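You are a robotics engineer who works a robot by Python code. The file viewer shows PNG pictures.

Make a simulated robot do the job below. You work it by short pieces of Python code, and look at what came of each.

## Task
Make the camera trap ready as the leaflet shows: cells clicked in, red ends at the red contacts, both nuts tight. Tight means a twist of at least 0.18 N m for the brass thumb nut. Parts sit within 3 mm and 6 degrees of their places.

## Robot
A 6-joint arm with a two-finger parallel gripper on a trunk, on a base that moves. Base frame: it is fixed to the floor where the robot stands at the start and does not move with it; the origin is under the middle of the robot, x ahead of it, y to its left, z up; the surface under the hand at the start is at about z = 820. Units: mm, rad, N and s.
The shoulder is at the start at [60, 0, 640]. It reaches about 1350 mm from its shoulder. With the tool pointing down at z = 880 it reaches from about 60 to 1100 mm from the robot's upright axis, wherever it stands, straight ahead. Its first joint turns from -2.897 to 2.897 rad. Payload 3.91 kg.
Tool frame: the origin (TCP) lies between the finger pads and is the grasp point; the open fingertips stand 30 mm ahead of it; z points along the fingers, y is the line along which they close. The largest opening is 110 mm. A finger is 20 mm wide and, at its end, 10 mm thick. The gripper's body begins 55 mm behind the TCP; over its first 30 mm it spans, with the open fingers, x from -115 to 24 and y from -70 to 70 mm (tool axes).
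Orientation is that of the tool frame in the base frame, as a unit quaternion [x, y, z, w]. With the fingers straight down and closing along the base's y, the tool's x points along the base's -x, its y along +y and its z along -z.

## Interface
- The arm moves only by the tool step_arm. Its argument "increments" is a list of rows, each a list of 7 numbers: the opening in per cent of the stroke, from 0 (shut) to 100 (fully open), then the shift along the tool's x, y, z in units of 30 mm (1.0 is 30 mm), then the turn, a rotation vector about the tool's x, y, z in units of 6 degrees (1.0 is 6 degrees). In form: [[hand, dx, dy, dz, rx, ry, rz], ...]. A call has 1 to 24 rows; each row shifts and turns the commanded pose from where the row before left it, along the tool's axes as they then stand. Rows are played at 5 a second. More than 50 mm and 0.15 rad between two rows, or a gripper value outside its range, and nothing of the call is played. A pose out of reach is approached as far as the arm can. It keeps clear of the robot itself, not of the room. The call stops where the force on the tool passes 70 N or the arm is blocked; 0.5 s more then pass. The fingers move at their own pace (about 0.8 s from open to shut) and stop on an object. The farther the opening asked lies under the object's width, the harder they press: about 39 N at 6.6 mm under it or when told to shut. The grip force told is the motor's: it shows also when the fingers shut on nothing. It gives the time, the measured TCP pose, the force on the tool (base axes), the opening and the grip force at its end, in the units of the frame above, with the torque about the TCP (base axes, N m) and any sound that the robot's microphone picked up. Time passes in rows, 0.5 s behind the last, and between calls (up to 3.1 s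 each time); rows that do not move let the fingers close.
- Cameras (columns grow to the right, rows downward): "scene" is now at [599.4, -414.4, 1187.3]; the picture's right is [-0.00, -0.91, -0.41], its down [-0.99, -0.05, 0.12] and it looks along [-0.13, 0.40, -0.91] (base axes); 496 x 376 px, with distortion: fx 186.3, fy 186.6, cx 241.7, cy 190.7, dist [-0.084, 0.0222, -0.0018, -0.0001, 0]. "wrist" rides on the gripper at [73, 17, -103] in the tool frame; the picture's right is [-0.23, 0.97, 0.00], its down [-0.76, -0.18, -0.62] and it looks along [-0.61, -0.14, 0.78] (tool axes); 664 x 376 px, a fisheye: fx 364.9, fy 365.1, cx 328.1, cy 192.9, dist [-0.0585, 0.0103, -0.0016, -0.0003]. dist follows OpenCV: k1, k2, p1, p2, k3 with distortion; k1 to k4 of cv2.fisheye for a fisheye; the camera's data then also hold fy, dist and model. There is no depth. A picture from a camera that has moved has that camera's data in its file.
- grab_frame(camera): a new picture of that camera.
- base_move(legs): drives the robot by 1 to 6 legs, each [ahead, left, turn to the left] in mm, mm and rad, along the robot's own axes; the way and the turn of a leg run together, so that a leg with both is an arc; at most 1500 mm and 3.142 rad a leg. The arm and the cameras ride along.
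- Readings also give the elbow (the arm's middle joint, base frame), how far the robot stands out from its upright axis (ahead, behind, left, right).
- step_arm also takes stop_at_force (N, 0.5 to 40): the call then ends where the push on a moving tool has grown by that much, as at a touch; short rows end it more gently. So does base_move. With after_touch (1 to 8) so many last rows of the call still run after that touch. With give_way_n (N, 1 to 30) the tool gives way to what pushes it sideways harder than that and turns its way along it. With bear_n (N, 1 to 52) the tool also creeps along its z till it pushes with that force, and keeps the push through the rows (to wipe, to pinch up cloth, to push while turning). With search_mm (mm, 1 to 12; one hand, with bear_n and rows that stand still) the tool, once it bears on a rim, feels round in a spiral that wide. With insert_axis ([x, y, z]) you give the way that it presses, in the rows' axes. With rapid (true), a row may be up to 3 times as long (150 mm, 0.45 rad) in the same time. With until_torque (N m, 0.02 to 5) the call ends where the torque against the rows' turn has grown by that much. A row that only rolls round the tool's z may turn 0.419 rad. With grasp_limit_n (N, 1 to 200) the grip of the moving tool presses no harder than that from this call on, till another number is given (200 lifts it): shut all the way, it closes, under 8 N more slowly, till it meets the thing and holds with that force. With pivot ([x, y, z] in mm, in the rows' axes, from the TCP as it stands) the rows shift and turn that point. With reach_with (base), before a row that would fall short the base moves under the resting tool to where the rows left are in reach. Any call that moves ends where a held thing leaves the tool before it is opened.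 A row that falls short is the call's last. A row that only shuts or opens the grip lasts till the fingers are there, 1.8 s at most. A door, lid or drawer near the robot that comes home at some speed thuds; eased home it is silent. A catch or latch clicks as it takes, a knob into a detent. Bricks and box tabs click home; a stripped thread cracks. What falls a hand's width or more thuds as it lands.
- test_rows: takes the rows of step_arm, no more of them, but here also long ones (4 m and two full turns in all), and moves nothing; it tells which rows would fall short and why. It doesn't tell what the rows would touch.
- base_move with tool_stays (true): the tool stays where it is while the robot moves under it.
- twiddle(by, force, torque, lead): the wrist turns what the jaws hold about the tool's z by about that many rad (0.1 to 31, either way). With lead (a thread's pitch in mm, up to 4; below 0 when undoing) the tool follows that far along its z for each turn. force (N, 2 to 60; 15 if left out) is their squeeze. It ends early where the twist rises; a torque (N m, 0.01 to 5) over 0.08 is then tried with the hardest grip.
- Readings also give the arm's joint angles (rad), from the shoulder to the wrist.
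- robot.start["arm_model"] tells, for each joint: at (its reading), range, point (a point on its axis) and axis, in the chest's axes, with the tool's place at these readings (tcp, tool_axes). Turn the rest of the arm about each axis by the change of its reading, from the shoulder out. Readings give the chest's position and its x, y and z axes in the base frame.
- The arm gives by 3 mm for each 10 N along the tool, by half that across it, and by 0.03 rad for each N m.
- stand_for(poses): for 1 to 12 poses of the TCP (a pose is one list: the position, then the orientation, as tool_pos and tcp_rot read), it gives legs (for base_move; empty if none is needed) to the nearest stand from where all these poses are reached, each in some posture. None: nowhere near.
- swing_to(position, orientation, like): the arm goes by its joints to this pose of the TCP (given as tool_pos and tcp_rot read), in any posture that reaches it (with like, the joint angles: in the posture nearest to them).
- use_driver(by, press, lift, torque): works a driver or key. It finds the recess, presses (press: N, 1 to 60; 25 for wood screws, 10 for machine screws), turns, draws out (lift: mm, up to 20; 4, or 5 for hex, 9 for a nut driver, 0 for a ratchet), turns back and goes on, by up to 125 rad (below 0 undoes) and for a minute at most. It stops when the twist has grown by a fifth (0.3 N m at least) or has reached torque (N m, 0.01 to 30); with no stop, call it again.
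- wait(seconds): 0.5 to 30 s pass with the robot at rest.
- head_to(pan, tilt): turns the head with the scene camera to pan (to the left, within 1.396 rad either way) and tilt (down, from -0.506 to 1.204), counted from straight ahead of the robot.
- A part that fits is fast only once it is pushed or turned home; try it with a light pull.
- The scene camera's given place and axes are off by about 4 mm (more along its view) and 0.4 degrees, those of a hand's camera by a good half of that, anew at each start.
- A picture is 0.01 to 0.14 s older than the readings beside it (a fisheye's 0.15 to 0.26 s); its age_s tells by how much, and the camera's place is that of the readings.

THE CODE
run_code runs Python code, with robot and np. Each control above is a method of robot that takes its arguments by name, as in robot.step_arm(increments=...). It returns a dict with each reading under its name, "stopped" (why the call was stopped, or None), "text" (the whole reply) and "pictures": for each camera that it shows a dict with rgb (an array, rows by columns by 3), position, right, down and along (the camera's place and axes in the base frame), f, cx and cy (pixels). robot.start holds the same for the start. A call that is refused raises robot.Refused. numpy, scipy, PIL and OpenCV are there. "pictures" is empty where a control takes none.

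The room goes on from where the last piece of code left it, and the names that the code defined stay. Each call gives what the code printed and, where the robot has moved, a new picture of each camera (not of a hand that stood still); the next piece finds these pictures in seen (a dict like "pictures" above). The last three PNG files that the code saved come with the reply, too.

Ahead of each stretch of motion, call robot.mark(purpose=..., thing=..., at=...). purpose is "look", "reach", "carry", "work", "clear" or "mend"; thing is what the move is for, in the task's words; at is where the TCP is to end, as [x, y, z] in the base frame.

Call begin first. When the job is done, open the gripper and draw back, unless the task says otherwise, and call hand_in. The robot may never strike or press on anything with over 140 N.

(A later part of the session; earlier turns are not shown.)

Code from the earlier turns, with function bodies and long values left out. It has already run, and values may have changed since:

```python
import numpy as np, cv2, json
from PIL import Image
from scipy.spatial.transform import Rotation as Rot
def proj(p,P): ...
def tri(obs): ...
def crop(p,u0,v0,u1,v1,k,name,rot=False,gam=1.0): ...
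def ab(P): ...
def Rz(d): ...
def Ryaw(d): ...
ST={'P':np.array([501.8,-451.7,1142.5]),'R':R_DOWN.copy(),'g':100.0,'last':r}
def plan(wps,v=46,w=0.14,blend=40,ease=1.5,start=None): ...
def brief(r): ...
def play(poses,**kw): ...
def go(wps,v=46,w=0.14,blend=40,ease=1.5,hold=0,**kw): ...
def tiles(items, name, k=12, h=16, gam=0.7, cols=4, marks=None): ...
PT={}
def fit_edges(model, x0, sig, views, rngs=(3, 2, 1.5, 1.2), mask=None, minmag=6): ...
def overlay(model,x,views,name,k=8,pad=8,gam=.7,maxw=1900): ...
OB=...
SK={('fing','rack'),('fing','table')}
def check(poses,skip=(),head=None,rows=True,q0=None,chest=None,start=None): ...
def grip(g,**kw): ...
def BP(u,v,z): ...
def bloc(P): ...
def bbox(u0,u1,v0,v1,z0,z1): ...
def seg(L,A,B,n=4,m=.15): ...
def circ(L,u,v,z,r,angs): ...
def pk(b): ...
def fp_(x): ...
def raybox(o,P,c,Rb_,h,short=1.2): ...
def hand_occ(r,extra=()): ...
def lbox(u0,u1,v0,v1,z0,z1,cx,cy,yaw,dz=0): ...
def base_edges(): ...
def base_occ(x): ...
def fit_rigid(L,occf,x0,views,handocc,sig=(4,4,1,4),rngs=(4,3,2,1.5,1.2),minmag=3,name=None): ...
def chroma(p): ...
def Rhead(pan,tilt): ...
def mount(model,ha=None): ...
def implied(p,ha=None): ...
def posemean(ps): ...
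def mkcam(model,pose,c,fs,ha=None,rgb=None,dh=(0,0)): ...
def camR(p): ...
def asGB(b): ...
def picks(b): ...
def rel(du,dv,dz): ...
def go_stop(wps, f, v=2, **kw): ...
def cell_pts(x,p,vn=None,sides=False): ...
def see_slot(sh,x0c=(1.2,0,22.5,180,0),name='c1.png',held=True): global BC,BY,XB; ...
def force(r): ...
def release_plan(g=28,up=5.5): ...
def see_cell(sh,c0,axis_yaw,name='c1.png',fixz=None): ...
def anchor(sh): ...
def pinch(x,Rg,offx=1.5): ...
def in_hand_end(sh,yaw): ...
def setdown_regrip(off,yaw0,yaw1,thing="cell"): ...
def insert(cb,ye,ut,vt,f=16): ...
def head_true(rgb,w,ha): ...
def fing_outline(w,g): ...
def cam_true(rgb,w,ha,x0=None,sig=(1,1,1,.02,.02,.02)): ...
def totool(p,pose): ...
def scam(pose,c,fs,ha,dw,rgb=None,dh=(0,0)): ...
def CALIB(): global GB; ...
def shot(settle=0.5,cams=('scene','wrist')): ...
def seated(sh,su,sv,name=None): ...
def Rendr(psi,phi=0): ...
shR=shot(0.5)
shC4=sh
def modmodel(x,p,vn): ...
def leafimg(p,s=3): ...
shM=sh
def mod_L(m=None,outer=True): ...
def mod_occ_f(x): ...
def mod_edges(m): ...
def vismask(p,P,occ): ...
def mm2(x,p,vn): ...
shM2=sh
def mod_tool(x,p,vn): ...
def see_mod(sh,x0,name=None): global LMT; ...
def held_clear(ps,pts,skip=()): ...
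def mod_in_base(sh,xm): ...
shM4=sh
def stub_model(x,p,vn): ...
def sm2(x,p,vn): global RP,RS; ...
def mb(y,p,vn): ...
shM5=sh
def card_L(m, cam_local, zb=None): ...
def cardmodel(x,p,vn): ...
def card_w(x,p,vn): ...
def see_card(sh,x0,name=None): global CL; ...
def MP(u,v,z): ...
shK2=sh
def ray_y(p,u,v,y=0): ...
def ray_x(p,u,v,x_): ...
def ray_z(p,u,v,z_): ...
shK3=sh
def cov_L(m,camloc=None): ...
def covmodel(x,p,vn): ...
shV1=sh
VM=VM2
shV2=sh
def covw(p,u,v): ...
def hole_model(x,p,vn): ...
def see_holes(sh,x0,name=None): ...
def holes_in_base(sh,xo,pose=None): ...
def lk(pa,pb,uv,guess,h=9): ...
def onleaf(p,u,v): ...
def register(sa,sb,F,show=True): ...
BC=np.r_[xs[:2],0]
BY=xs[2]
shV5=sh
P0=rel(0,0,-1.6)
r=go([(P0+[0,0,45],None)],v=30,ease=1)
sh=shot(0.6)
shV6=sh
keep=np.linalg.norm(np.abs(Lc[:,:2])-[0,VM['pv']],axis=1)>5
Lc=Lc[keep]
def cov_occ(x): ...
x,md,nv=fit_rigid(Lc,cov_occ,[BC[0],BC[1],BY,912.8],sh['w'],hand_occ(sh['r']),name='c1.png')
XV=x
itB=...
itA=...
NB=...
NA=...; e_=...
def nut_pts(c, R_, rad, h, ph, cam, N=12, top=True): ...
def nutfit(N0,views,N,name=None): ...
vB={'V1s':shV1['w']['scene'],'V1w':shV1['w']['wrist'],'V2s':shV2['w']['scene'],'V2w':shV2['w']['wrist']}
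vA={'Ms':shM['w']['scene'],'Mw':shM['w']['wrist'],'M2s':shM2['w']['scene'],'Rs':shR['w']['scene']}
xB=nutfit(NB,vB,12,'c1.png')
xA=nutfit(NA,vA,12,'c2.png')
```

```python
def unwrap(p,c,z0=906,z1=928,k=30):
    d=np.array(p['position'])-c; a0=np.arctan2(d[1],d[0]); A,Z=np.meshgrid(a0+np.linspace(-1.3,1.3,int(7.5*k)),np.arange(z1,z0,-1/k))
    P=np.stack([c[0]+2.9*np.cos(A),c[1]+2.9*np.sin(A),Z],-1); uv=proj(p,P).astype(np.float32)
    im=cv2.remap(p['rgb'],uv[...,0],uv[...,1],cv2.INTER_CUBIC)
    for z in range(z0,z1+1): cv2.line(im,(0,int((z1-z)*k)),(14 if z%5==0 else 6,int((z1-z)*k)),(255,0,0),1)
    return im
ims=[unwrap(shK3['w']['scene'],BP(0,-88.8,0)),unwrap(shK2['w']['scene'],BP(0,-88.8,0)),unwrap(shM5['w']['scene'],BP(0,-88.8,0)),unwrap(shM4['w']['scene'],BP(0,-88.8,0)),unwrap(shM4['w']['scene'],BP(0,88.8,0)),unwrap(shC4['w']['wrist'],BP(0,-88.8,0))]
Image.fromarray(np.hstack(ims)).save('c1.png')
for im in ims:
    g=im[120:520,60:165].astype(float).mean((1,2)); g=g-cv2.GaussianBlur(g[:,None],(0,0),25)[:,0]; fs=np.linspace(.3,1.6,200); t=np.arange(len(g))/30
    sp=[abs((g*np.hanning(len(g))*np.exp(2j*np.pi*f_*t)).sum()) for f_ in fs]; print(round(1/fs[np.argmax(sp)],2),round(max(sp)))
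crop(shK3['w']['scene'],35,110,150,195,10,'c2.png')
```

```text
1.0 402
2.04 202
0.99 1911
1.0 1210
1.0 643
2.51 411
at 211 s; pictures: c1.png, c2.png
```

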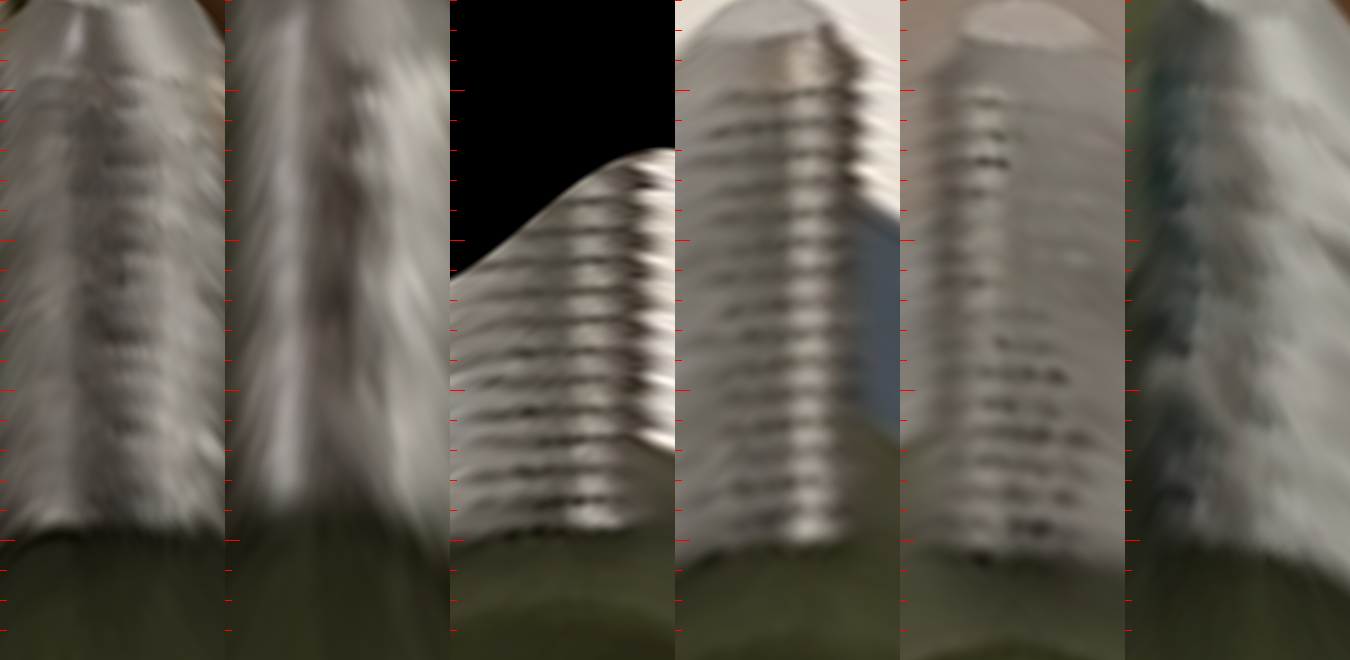

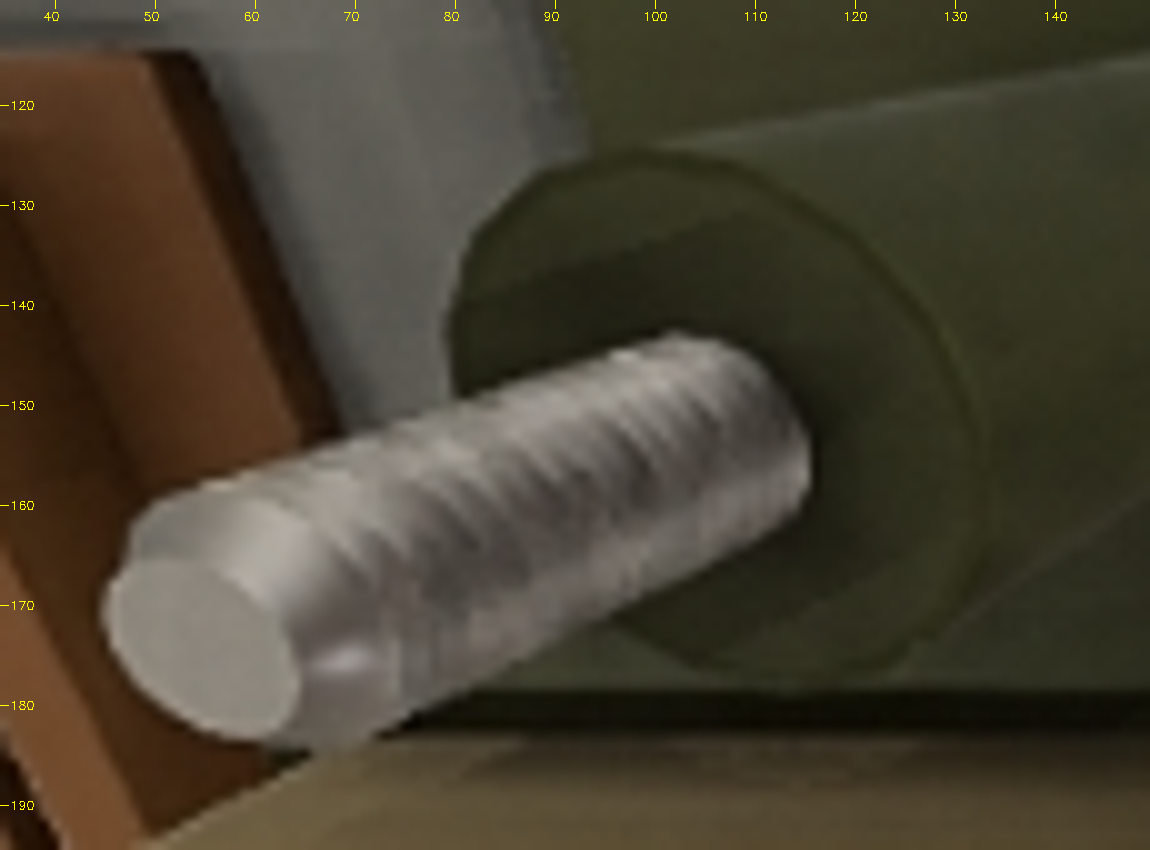

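```python
NB=xB[:3].copy(); NA=xA[:3].copy()
P0=ST['P'].copy(); Rn=Ryaw(90); Pn=NB+[0,1.2,21.5]
ps=plan([(np.r_[P0[:2]*.6+NB[:2]*.4,992],Ryaw(38),40),(np.r_[NB[:2]+[0,-8],935],Ryaw(88),38),(np.r_[Pn[:2],885],Rn,38),(Pn,Rn,38)],blend=[80,45,10],v=44,ease=2)
check(ps,SK|{'nutB'}); print([bloc(p[0]).round().tolist() for p in ps])
robot.mark(purpose='reach',thing='first brass thumb nut',at=(NB+[0,0,18]).round().tolist())
r=play(ps)
sh=shot(0.6); shN1=sh
def nut_tool(x,p,vn):
    R_=Rot.from_rotvec(np.radians([x[3],x[4],0])).as_matrix(); L=NL[vn].copy(); n=len(L)
    L[:,:2]*=np.where(np.linalg.norm(L[:,:2],axis=1)>5,x[5]/13.65,1)[:,None]
    return L[:,:3]@R_.T+x[:3],L[:,3:]@R_.T
def see_nut(sh,x0,name=None,sig=(3,3,3,3,3,.3),rngs=(4,3,2,1.5,1.2)):
    global NL; NL={}; P,R=sh['pose']; x0=np.array(x0,float); R_=Rot.from_rotvec(np.radians([x0[3],x0[4],0])).as_matrix()
    for vn,p in sh['t'].items():
        d=R_.T@(np.array(p['position'])-x0[:3]); a0=np.degrees(np.arctan2(d[1],d[0])); L=[]
        circ(L,0,0,0,13.65,np.arange(0,360,7.5)); circ(L,0,0,0,3.05,np.arange(0,360,22.5)); circ(L,0,0,10.8,13.65,a0+np.arange(-67.5,68,7.5)); L=np.array(L)
        NL[vn]=L[vismask(sh['w'][vn],(L[:,:3]@R_.T+x0[:3])@R.T+P,hand_occ(sh['r']))]
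    x,sd,md=fit_edges(nut_tool,x0,sig,sh['t'],rngs=rngs,minmag=4)
    if name: overlay(nut_tool,x,sh['t'],name,k=9,pad=14)
    print('nut in tool',x.round(2).tolist(),sd.round(2).tolist(),round(md,2),'world',(P+R@x[:3]).round(2)); return x
P,R=sh['pose']; xn=see_nut(sh,np.r_[R.T@(NB-P),0,0,13.65],'c1.png')
```

```text
16 rows; joint margin 0.42 q end [ 0.03  0.69  0.    0.97  0.    1.48 -0.39] | [(30.5, 'fing', 'hoodOn', 0), (36.2, 'fing', 'studL', 3), (48.5, 'fing', 'covOn', 0), (48.5, 'fing', 'earsOn', 0), (63.5, 'head', 'table', 15), (68.6, 'fing', 'studR', 0)]
   test: every row is in reach
[[-1.0, 11.0, 992.0], [-5.0, 37.0, 992.0], [-9.0, 73.0, 992.0], [-14.0, 109.0, 992.0], [-19.0, 144.0, 991.0], [-24.0, 182.0, 989.0], [-29.0, 222.0, 985.0], [-35.0, 264.0, 979.0], [-40.0, 305.0, 971.0], [-46.0, 347.0, 962.0], [-51.0, 389.0, 954.0], [-57.0, 430.0, 946.0], [-62.0, 471.0, 934.0], [-65.0, 492.0, 899.0], [-65.0, 494.0, 867.0], [-65.0, 494.0, 857.0]]
t 214.5 stop: None | pos [390.5 197.9 856.1] ab [364.2 243.  856.1] err [ 0.4 -1.1 -0.5] [ 0.24 -0.08 -0.16] | F [-0.1, -0.1, 0.9] T [0.02, -0.01, 0.01] | w 43.0 gf 0.1 | q [0.026, 0.674, 0.0, 0.993, 0.0, 1.466, -0.387]
   > joints allow a turn about the tool's z of: [3.316, -2.618]
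nut in tool [0.22, -0.0, 20.31, 0.19, 0.59, 13.68] [0.03, 0.03, 0.04, 0.36, 0.19, 0.02] 0.33 world [390.73 198.04 835.77]
at 215 s; pictures: scene, wrist, c1.png
```

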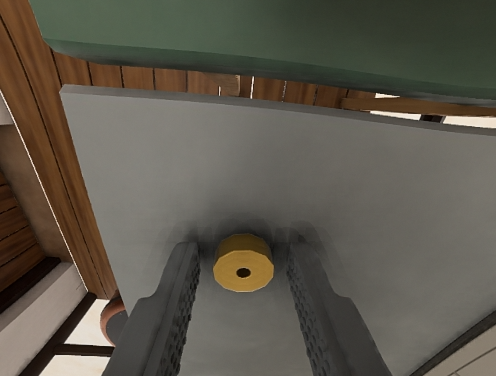

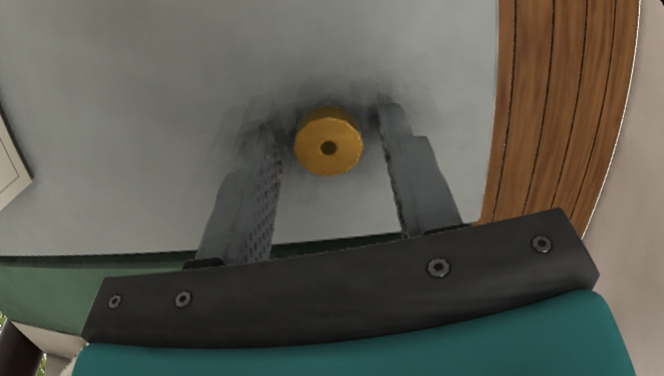

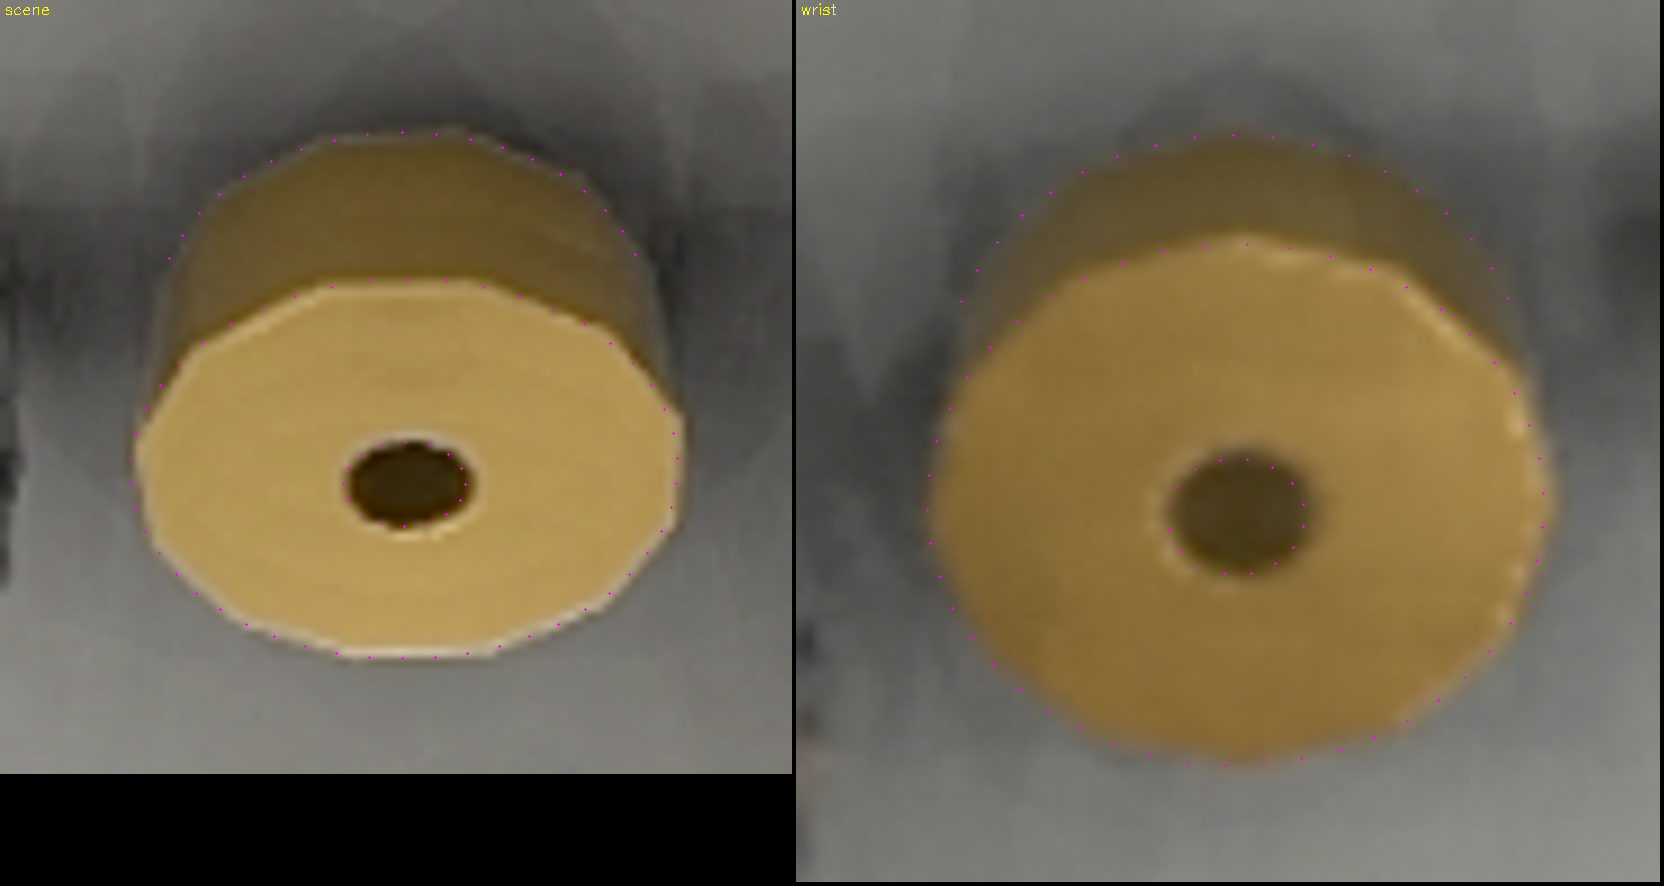

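```python
def stud_pts(c,zt,p,zs,rs=2.92,tip=True):
    d=np.array(p['position'])-np.r_[c,0]; D=np.hypot(d[0],d[1]); a0=np.arctan2(d[1],d[0]); L=[]
    for k in (1,-1):
        a=a0+k*np.arccos(rs/D)
        for z in zs: L.append(np.r_[c[0]+rs*np.cos(a),c[1]+rs*np.sin(a),z,0,0,1])
    if tip: circ(L,c[0],c[1],zt,2.0,np.degrees(a0)+180+np.arange(-60,61,20))
    return np.array(L)
def studs_model(x,p,vn):
    L=np.r_[stud_pts(x[0:2],x[4],p,np.linspace(915.5,923,6)),stud_pts(x[2:4],x[4],p,np.linspace(915.5,923,6))]; return L[:,:3],L[:,3:]
SV={}
for nm,s_ in (('V6',shV6),('V5',shV5)):
    xs_,sd,md=fit_edges(studs_model,np.r_[BP(0,88.8,0)[:2],BP(0,-88.8,0)[:2],926],[2]*5,s_['w'],rngs=(2.5,2,1.5,1.2),minmag=3)
    xc_,md2,nv=fit_rigid(Lc,cov_occ,XV,s_['w'],hand_occ(s_['r']))
    SV[nm]=[Rz(-xc_[2])@(np.r_[xs_[i:i+2],xs_[4]]-np.r_[xc_[:2],xc_[3]]) for i in (0,2)]; print(nm,xs_.round(2),round(md,2),xc_.round(2),np.round(SV[nm],2).tolist())
SC=np.mean([SV['V6'],SV['V5']],0)
def CP(x,l): return Rz(x[2])@l+np.r_[x[:2],x[3]]
SL=CP(XV,SC[0]); SR=CP(XV,SC[1]); print(SL,SR)
r=grip(5,grasp_limit_n=20)
P0=ST['P'].copy(); Rs_=Ryaw(190); Ps_=SL+[0.3,1.8,35.8+4+1.5]
ps=plan([(P0+[0,-10,85],Ryaw(100)),(np.r_[P0[:2]*.45+Ps_[:2]*.55,990],Ryaw(150)),(np.r_[Ps_[:2],992],Rs_),(Ps_,Rs_)],blend=[50,80,18],v=42,ease=2)
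check(ps,SK|{'nutB'}); print([bloc(p[0]).round().tolist() for p in ps])
robot.mark(purpose='carry',thing='first brass thumb nut',at=(SL+[0,0,34]).round().tolist())
r=play(ps)
sh=shot(0.6); shN2=sh; xn=see_nut(sh,xn,'c1.png',rngs=(2,1.5,1.2))
xc_,md2,nv=fit_rigid(Lc,cov_occ,XV,sh['w'],hand_occ(sh['r'],[([0,0,26],[14,14,6])]),name='c2.png'); print(xc_.round(2),md2,nv)
P,R=sh['pose']; print('stud in tool',(R.T@(CP(xc_,SC[0])-P)).round(2),'tilt',(R.T@[0,0,-1]).round(4))
```

```text
V6 [ 420.38 -210.31  405.51 -387.86  925.9 ] 0.12 [ 412.56 -299.35   -4.91  912.79] [[0.17, 89.38, 13.11], [0.56, -88.79, 13.11]]
V5 [ 420.48 -210.02  405.84 -387.56  926.12] 0.09 [ 413.25 -298.81   -4.97  913.7 ] [[-0.48, 89.08, 12.42], [0.31, -89.06, 12.42]]
[ 420.0234297  -210.43176451  925.55521492] [ 405.40150591 -387.98786462  925.55521492]
t 216.7 stop: None | pos [391.2 197.9 857.4] ab [364.9 243.  857.4] err [ 1.1 -1.1  0.8] [ 0.    0.   -0.16] | F [0.7, 0.5, 0.7] T [0.03, -0.01, -0.02] | w 27.2 gf 19.2 | q [0.028, 0.675, 0.0, 0.99, 0.0, 1.47, -0.387]
   > mean force: [-0.19, -0.05, 0.1]
   > joints allow a turn about the tool's z of: [3.316, -2.618]
16 rows; joint margin 0.42 q end [ 0.32  0.05  0.    1.71  0.    1.38 -2.43] | [(11.0, 'fing', 'studL', 15), (23.9, 'fing', 'earsOn', 15), (24.3, 'fing', 'covOn', 15), (49.9, 'fing', 'hoodOn', 15), (66.4, 'fing', 'wallL', 15), (73.6, 'head', 'table', 0)]
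   test: every row is in reach
[[-65.0, 493.0, 867.0], [-64.0, 489.0, 897.0], [-62.0, 475.0, 933.0], [-58.0, 446.0, 950.0], [-53.0, 414.0, 958.0], [-47.0, 381.0, 965.0], [-42.0, 349.0, 973.0], [-37.0, 316.0, 979.0], [-31.0, 282.0, 984.0], [-26.0, 248.0, 988.0], [-20.0, 214.0, 990.0], [-15.0, 179.0, 991.0], [-9.0, 144.0, 991.0], [-4.0, 109.0, 992.0], [-1.0, 90.0, 977.0], [-1.0, 90.0, 967.0]]
t 220.5 stop: None | pos [ 421.7 -210.4  965.9] ab [ 443.7 -158.7  965.9] err [ 1.4 -1.8 -1. ] [0.1  0.12 0.1 ] | F [-0.8, 0.2, -0.9] T [-0.02, 0.0, -0.03] | w 27.2 gf 18.8 | q [0.325, 0.047, 0.0, 1.712, 0.002, 1.379, -2.433]
   > joints allow a turn about the tool's z of: [5.411, -0.524]
nut in tool [0.13, -0.42, 20.31, -1.21, 0.53, 13.65] [0.03, 0.04, 0.04, 0.37, 0.2, 0.03] 0.23 world [ 420.9  -209.44  945.09]
[ 413.52 -299.44   -4.87  913.75] 0.3128479869321273 {'scene': 108, 'wrist': 122}
stud in tool [-1.000e-02  6.800e-01  3.888e+01] tilt [0.0011 0.0018 1.    ]
at 221 s; pictures: scene, wrist, c1.png, c2.png
```

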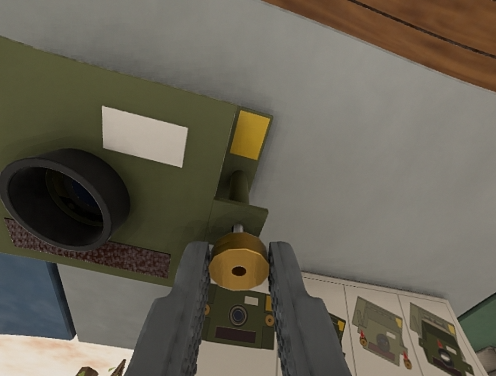

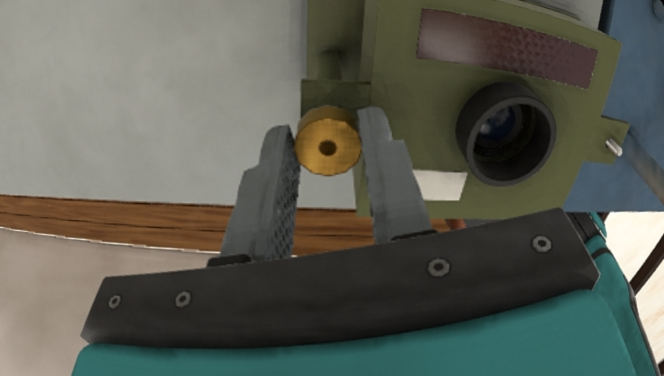

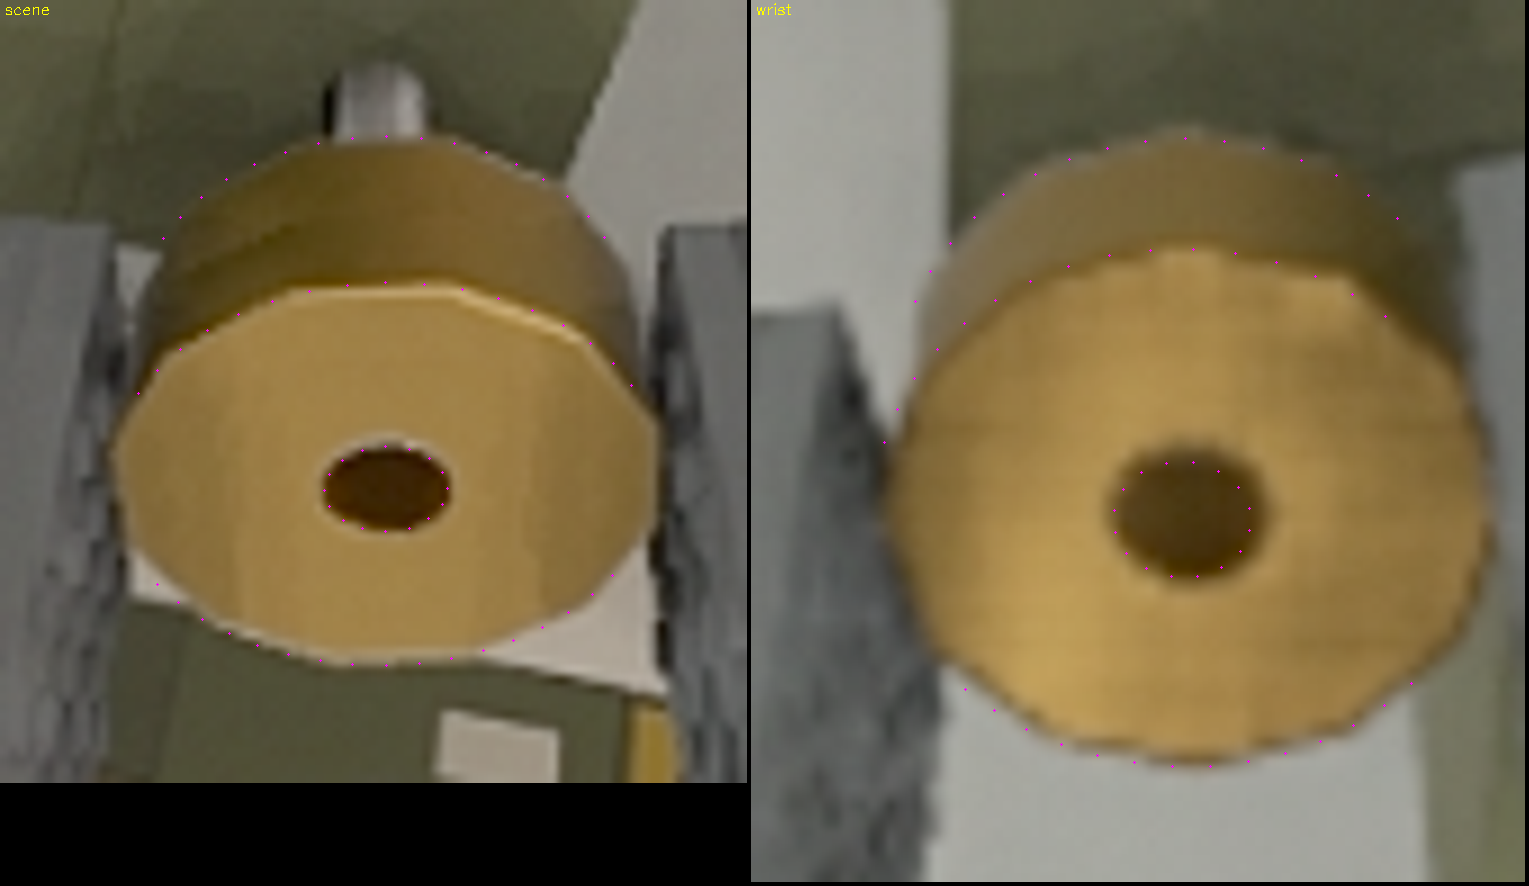

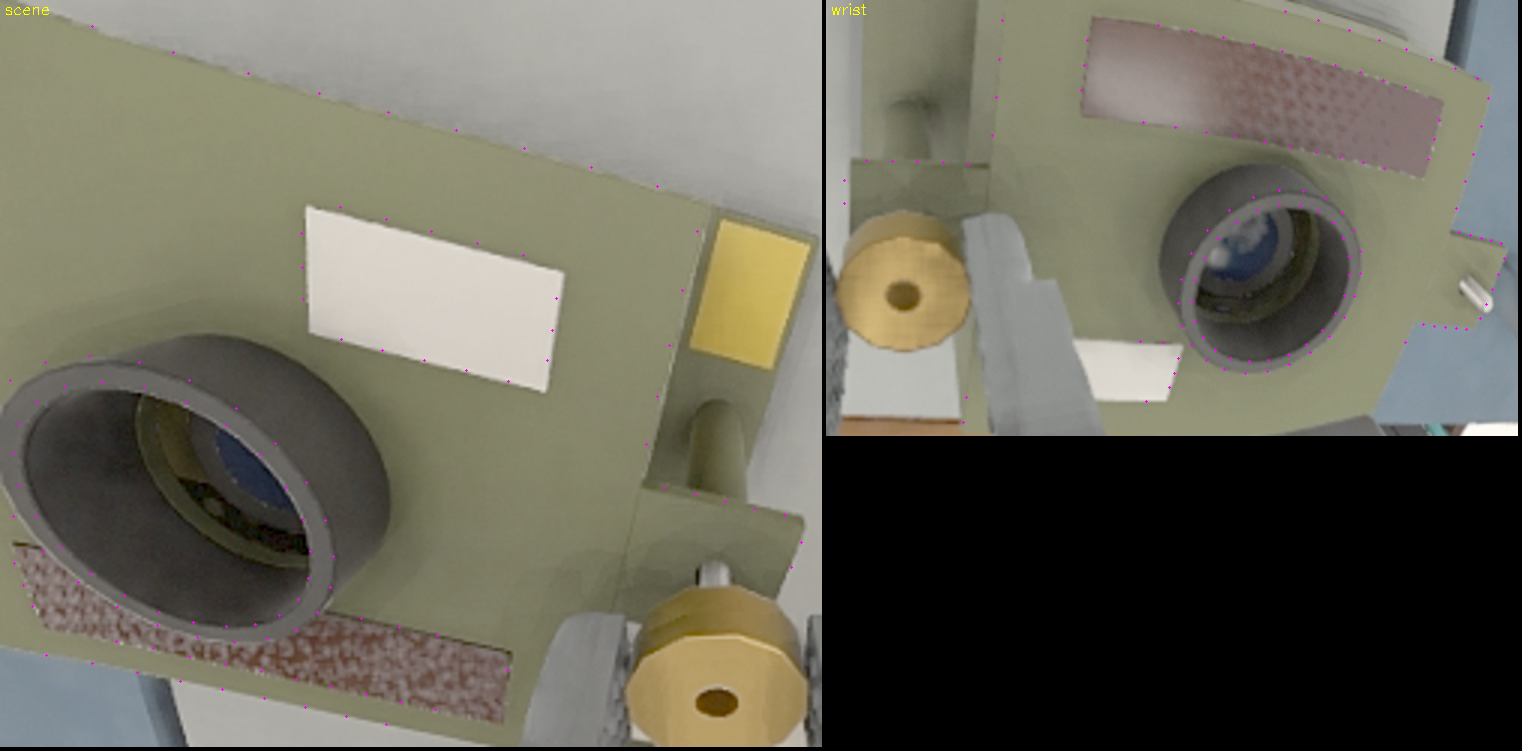

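```python
dl=ST['R']@[-.1,.85,0]; dl[2]=0; z0=sh['pose'][0][2]
robot.mark(purpose='work',thing='first brass thumb nut',at=(SL+[0,0,34]).round().tolist())
r=go_stop([(ST['P']+dl+[0,0,-.8],None),(ST['P']+dl+[0,0,-13],None)],3,v=1.5)
sh=shot(0.6); shN3=sh; print(force(sh['r']),sh['r']['wrist_torque'])
def stud_in_tool(sh,i,name=None):
    xc_,md2,nv=fit_rigid(Lc,cov_occ,XV,sh['w'],hand_occ(sh['r'],[([0,0,26],[14,14,6])]),name=name)
    P,R=sh['pose']; t=R.T@(CP(xc_,SC[i])-P); print('cover',xc_.round(2),round(md2,2),'stud tip in tool',t.round(2),'tilt',(R.T@[0,0,-1]).round(4)); return t,xc_
xn=see_nut(sh,xn,'c1.png',rngs=(2,1.5,1.2)); t,xc_=stud_in_tool(sh,0)
```

```text
t 223.3 stop: stopped in row 8: the force on the tool changed by as much as was asked; the commanded pose now lies on the row's line, as far along as the tool got | pos [ 420.8 -210.3  957.5] ab [ 442.8 -158.7  957.5] err [ 0.4 -0.8 -1.1] [ 0.22  0.13 -0.02] | F [0.0, 2.5, -1.4] T [0.09, 0.0, -0.01] | w 27.2 gf 18.8 | q [0.326, 0.047, 0.0, 1.726, 0.003, 1.363, -2.435]
   > joints allow a turn about the tool's z of: [5.411, -0.524]
   > stopped in row 8: the force on the tool changed by as much as was asked; the commanded pose now lies on the row's line, as far along as the tool got
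[-0.38  1.93 -1.3 ] [0.1, 0.02, 0.01]
nut in tool [0.1, -0.47, 20.43, -0.75, 0.04, 13.63] [0.03, 0.04, 0.04, 0.38, 0.22, 0.03] 0.25 world [ 420.99 -209.97  937.09]
cover [ 413.27 -298.77   -5.02  913.58] 0.32 stud tip in tool [ 0.05 -0.54 31.16] tilt [2.0e-04 3.5e-03 1.0e+00]
at 224 s; pictures: scene, wrist, c1.png
```

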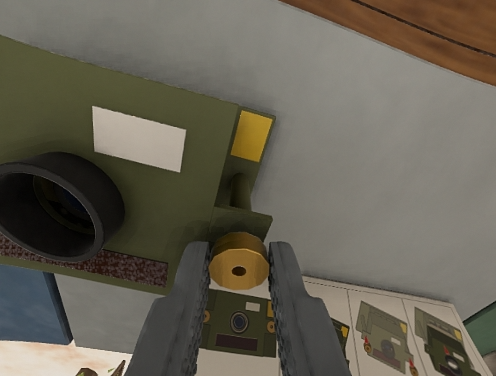

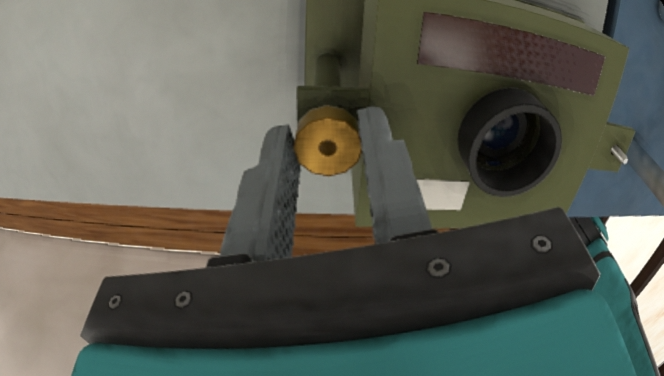

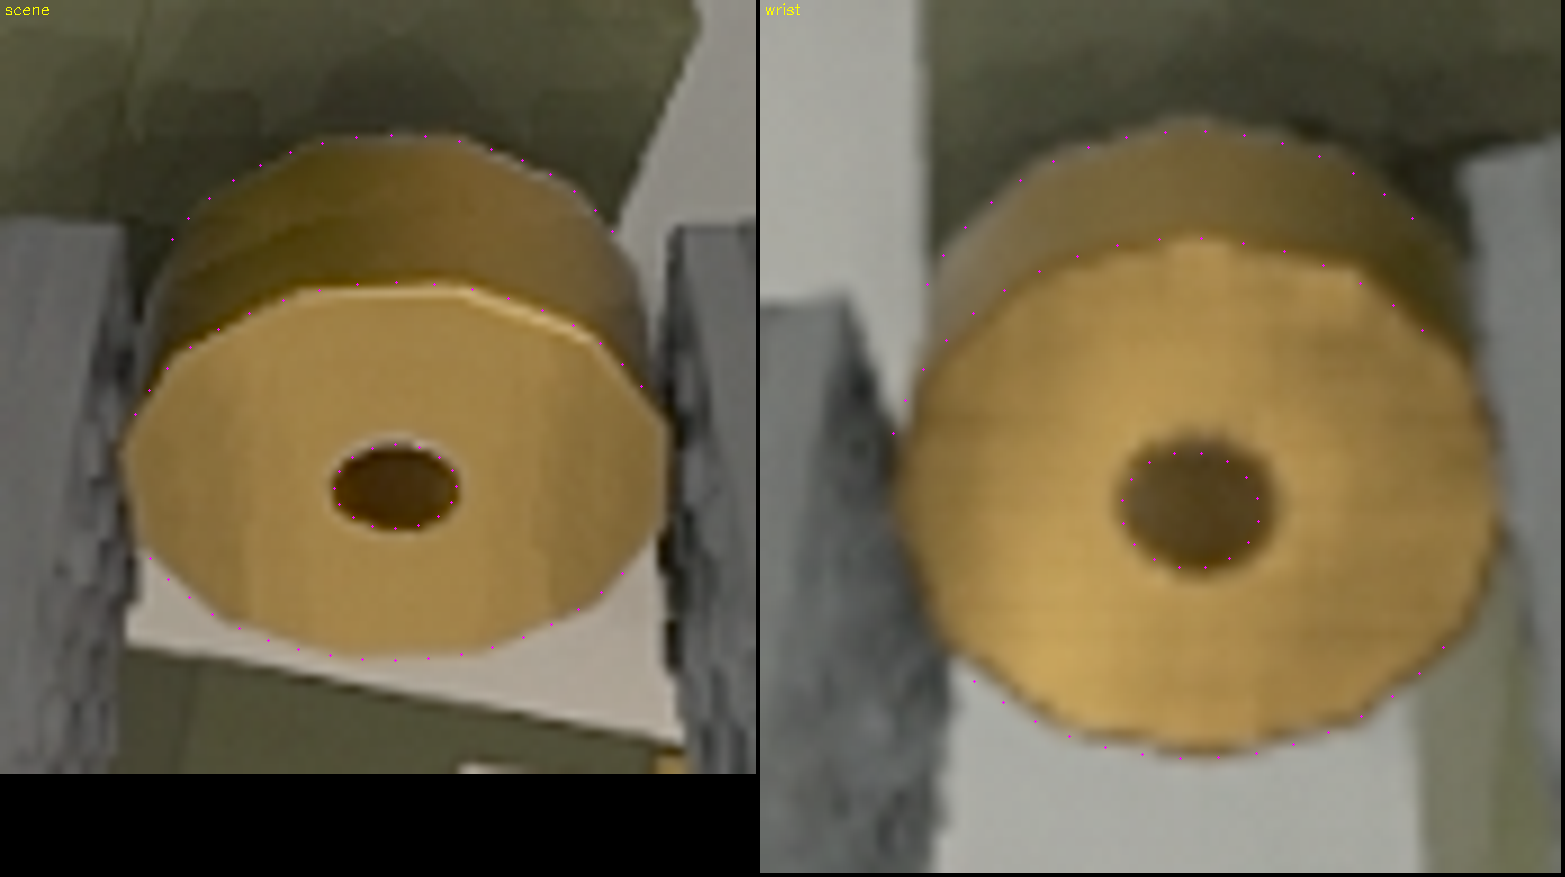

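```python
def resync(sh):
    ST['P'],ST['R']=sh['pose'][0].copy(),sh['pose'][1].copy()
dl=ST['R'].T@np.array([0,.25,0])/30
rows=[[5,dl[0],dl[1],0,0,0,0]]+[[5,0,0,0,0,0,a/np.radians(6)] for a in [.15,.25]+[.33]*13+[.25,.15]]
r=robot.step_arm(increments=rows,bear_n=3,until_torque=.1); brief(r); print(r['text'][-400:])
sh=shot(0.6); shN4=sh; print(force(sh['r']),sh['r']['wrist_torque'])
xn=see_nut(sh,xn,'c1.png',rngs=(2,1.5,1.2)); t,xc_=stud_in_tool(sh,0,'c2.png')
```

```text
t 228.5 stop: None | pos [ 421.3 -209.7  954.1] ab [ 443.3 -158.1  954.1] err [ 0.9 -0.2 -4.5] [-0.11 -0.13 68.23] | F [0.0, 2.2, 2.7] T [-0.02, 0.04, 0.03] | w 27.1 gf 19.2 | q [0.325, 0.049, 0.0, 1.731, 0.0, 1.356, 2.662]
   > joints allow a turn about the tool's z of: [0.349, -5.585]
rce: 19.2
joint angles: [0.325, 0.049, 0.0, 1.731, 0.0, 1.356, 2.662]
elbow: [71.4, -635.2, 1231.9]
joints allow a turn about the tool's z of: [0.349, -5.585]
robot x, y, heading: [5.4, -748.4, 1.209]
stands out: [753.0, 305.0, 305.0, 305.0]
chest position: [27.5, -691.3, 638.4]
chest axes: [[0.3541, 0.9352, -0.0031], [-0.9352, 0.3541, 0.0006], [0.0017, 0.0027, 1.0]]
head pan, tilt: [0.002, 0.449]
[-0.03  2.35  2.99] [0.01, -0.01, 0.03]
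nut in tool [0.26, -0.15, 20.57, -0.22, 0.0, 13.63] [0.03, 0.04, 0.04, 0.36, 0.2, 0.03] 0.25 world [ 420.88 -209.71  932.98]
cover [ 413.1  -298.4    -4.93  913.17] 0.31 stud tip in tool [ 0.41 -0.47 27.62] tilt [-0.0028 -0.0016  1.    ]
at 229 s; pictures: scene, wrist, c1.png, c2.png
```

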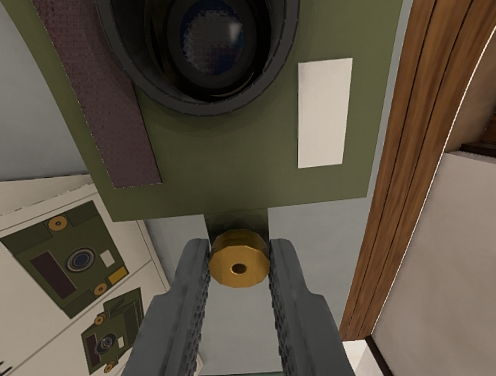

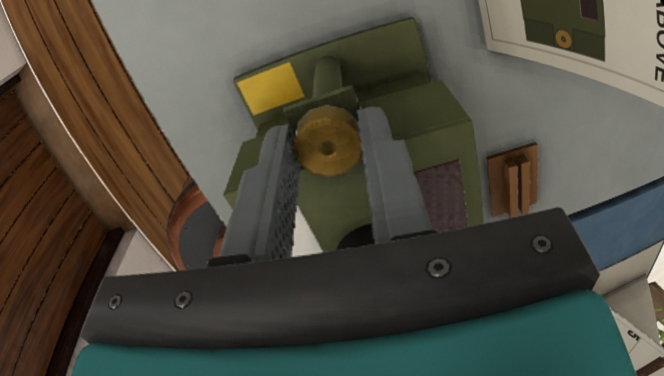

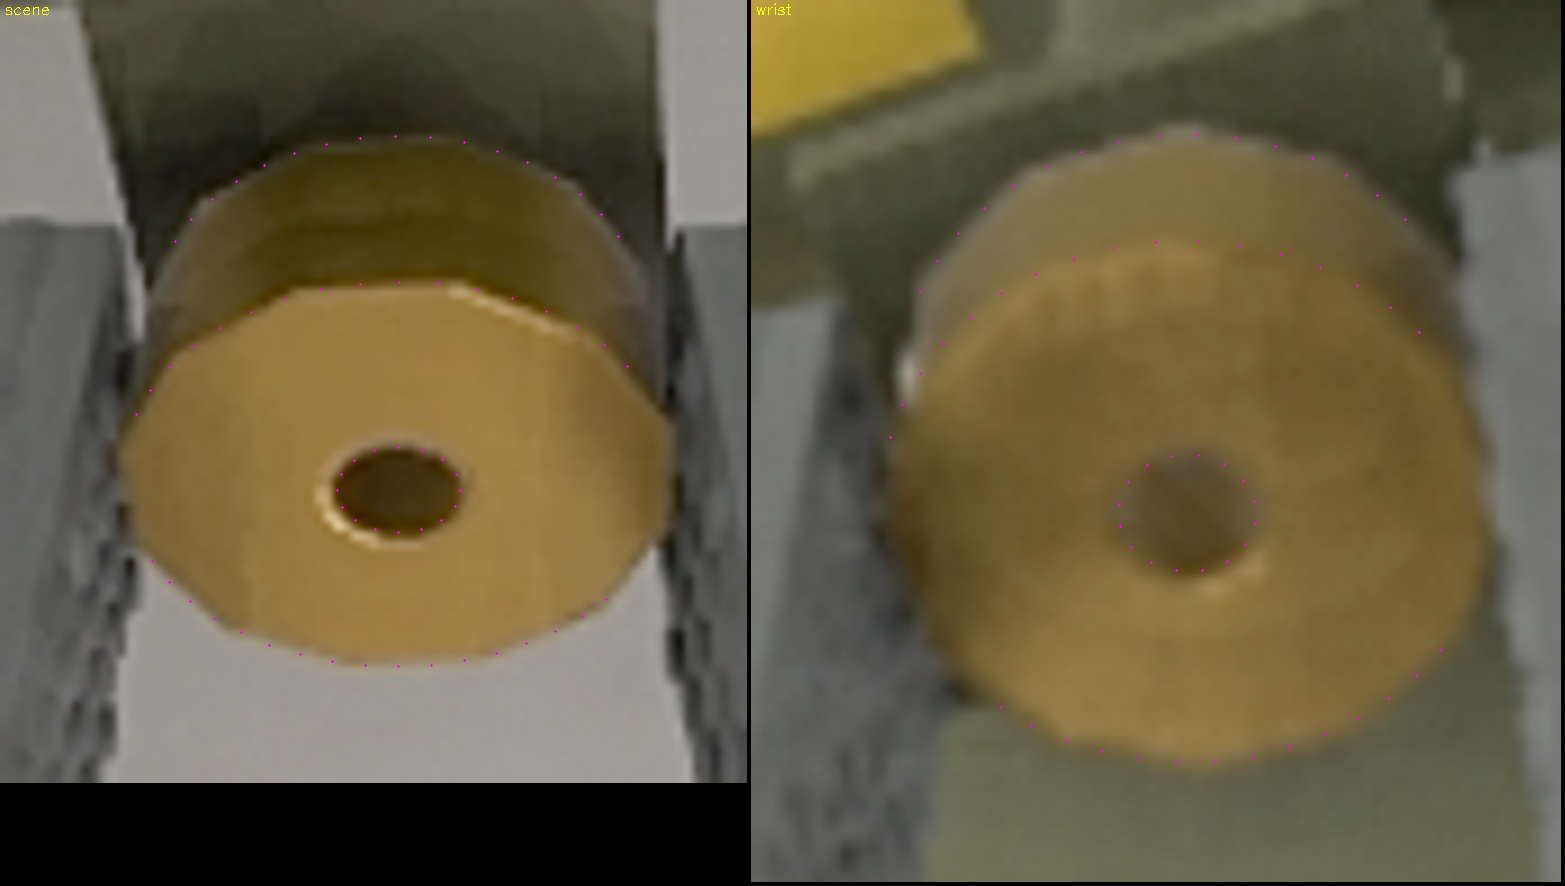

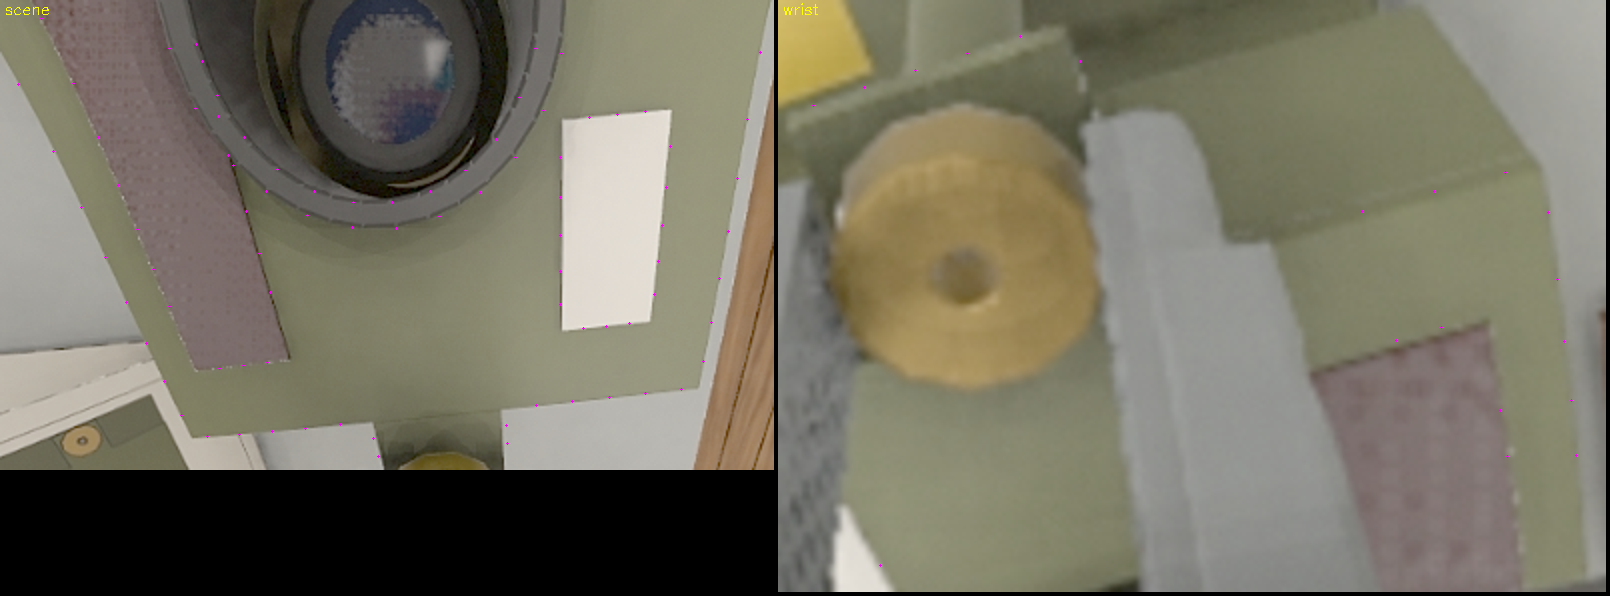

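```python
Rm_=sh['pose'][1]; dl=Rm_.T@np.array([0,.3,0])/30
r=robot.step_arm(increments=[[33,0,0,0,0,0,0]]); 
rows=[[33,dl[0],dl[1],0,0,0,-.2/np.radians(6)]]+[[33,0,0,0,0,0,-a/np.radians(6)] for a in [.38]+[.41]*5+[.33,.18]]
r=robot.step_arm(increments=rows); brief(r)
r=robot.twiddle(by=31,force=15,torque=.28,lead=1.0); brief(r); print(r['text'])
sh=shot(0.6); shN5=sh
```

```text
t 232.8 stop: None | pos [ 421.2 -209.4  952.2] ab [ 443.1 -157.8  952.2] err [ 0.8  0.1 -6.4] [   0.17   -0.39 -111.86] | F [-0.5, 0.2, -0.3] T [0.0, -0.01, 0.01] | w 35.9 gf 0.1 | q [0.323, 0.049, 0.0, 1.735, -0.003, 1.354, -0.478]
   > joints allow a turn about the tool's z of: [3.491, -2.443]
t 291.9 stop: None | pos [ 420.3 -210.2  950.3] ab [ 442.3 -158.7  950.3] err [-0.1 -0.7 -8.3] [-0.84 -0.2  68.23] | F [0.0, -0.7, -0.6] T [0.01, 0.0, -0.01] | w 42.1 gf 0.0 | q [0.319, 0.051, 0.0, 1.737, -0.012, 1.354, 2.669]
   > mean force: [-0.23, 0.35, -0.25]
   > fingers rolled: 18.85
   > strokes: 7
t: 291.9
tool_pos: [420.3, -210.2, 950.3]
tcp_rot: [0.776, 0.631, 0.001, 0.007]
wrist_force: [0.0, -0.7, -0.6]
mean force: [-0.23, 0.35, -0.25]
wrist_torque: [0.01, 0.0, -0.01]
gripper_width: 42.1
grip_force: 0.0
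joint angles: [0.319, 0.051, 0.0, 1.737, -0.012, 1.354, 2.669]
elbow: [73.5, -636.5, 1230.4]
robot x, y, heading: [5.4, -748.4, 1.209]
stands out: [754.0, 305.0, 305.0, 305.0]
chest position: [27.6, -691.3, 638.4]
chest axes: [[0.354, 0.9352, -0.0031], [-0.9352, 0.354, 0.0007], [0.0018, 0.0027, 1.0]]
head pan, tilt: [0.002, 0.449]
fingers rolled: 18.85
strokes: 7
at 293 s; pictures: scene, wrist
```

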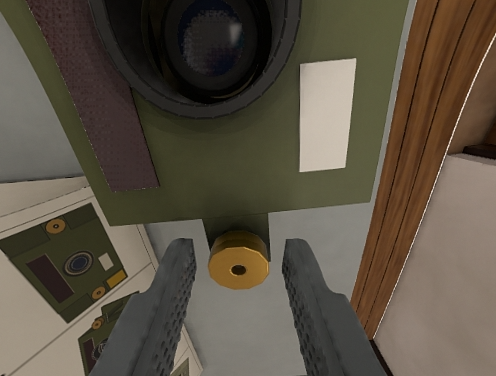

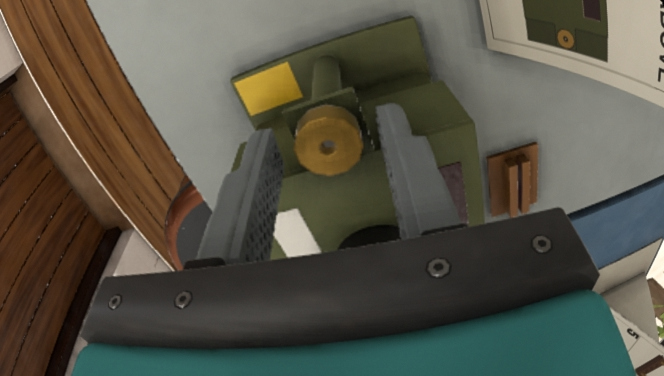

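```python
xn=see_nut(sh,xn,'c1.png',rngs=(3,2,1.5,1.2)); t,xc_=stud_in_tool(sh,0,'c2.png')
P,R=sh['pose']; print('nut top over cover',(P+R@xn[:3])[2]-xc_[3], 'stud tip below nut top',t[2]-xn[2]); print(r.keys(), r['stopped'])
```

```text
nut in tool [0.77, 0.27, 20.13, 0.9, 0.25, 13.65] [0.03, 0.04, 0.03, 0.33, 0.2, 0.02] 0.3 world [ 420.49 -209.91  930.04]
cover [ 412.69 -298.57   -4.92  913.19] 0.34 stud tip in tool [ 0.99 -0.11 24.21] tilt [ 0.0071 -0.0105  0.9999]
nut top over cover 16.85376515575183 stud tip below nut top 4.082526759789591
dict_keys(['stopped', 'text', 't', 'tool_pos', 'tcp_rot', 'wrist_force', 'mean force', 'wrist_torque', 'gripper_width', 'grip_force', 'joint angles', 'elbow', 'robot x, y, heading', 'stands out', 'chest position', 'chest axes', 'head pan, tilt', 'fingers rolled', 'strokes', 'pictures']) None
at 293 s; pictures: c1.png, c2.png
```

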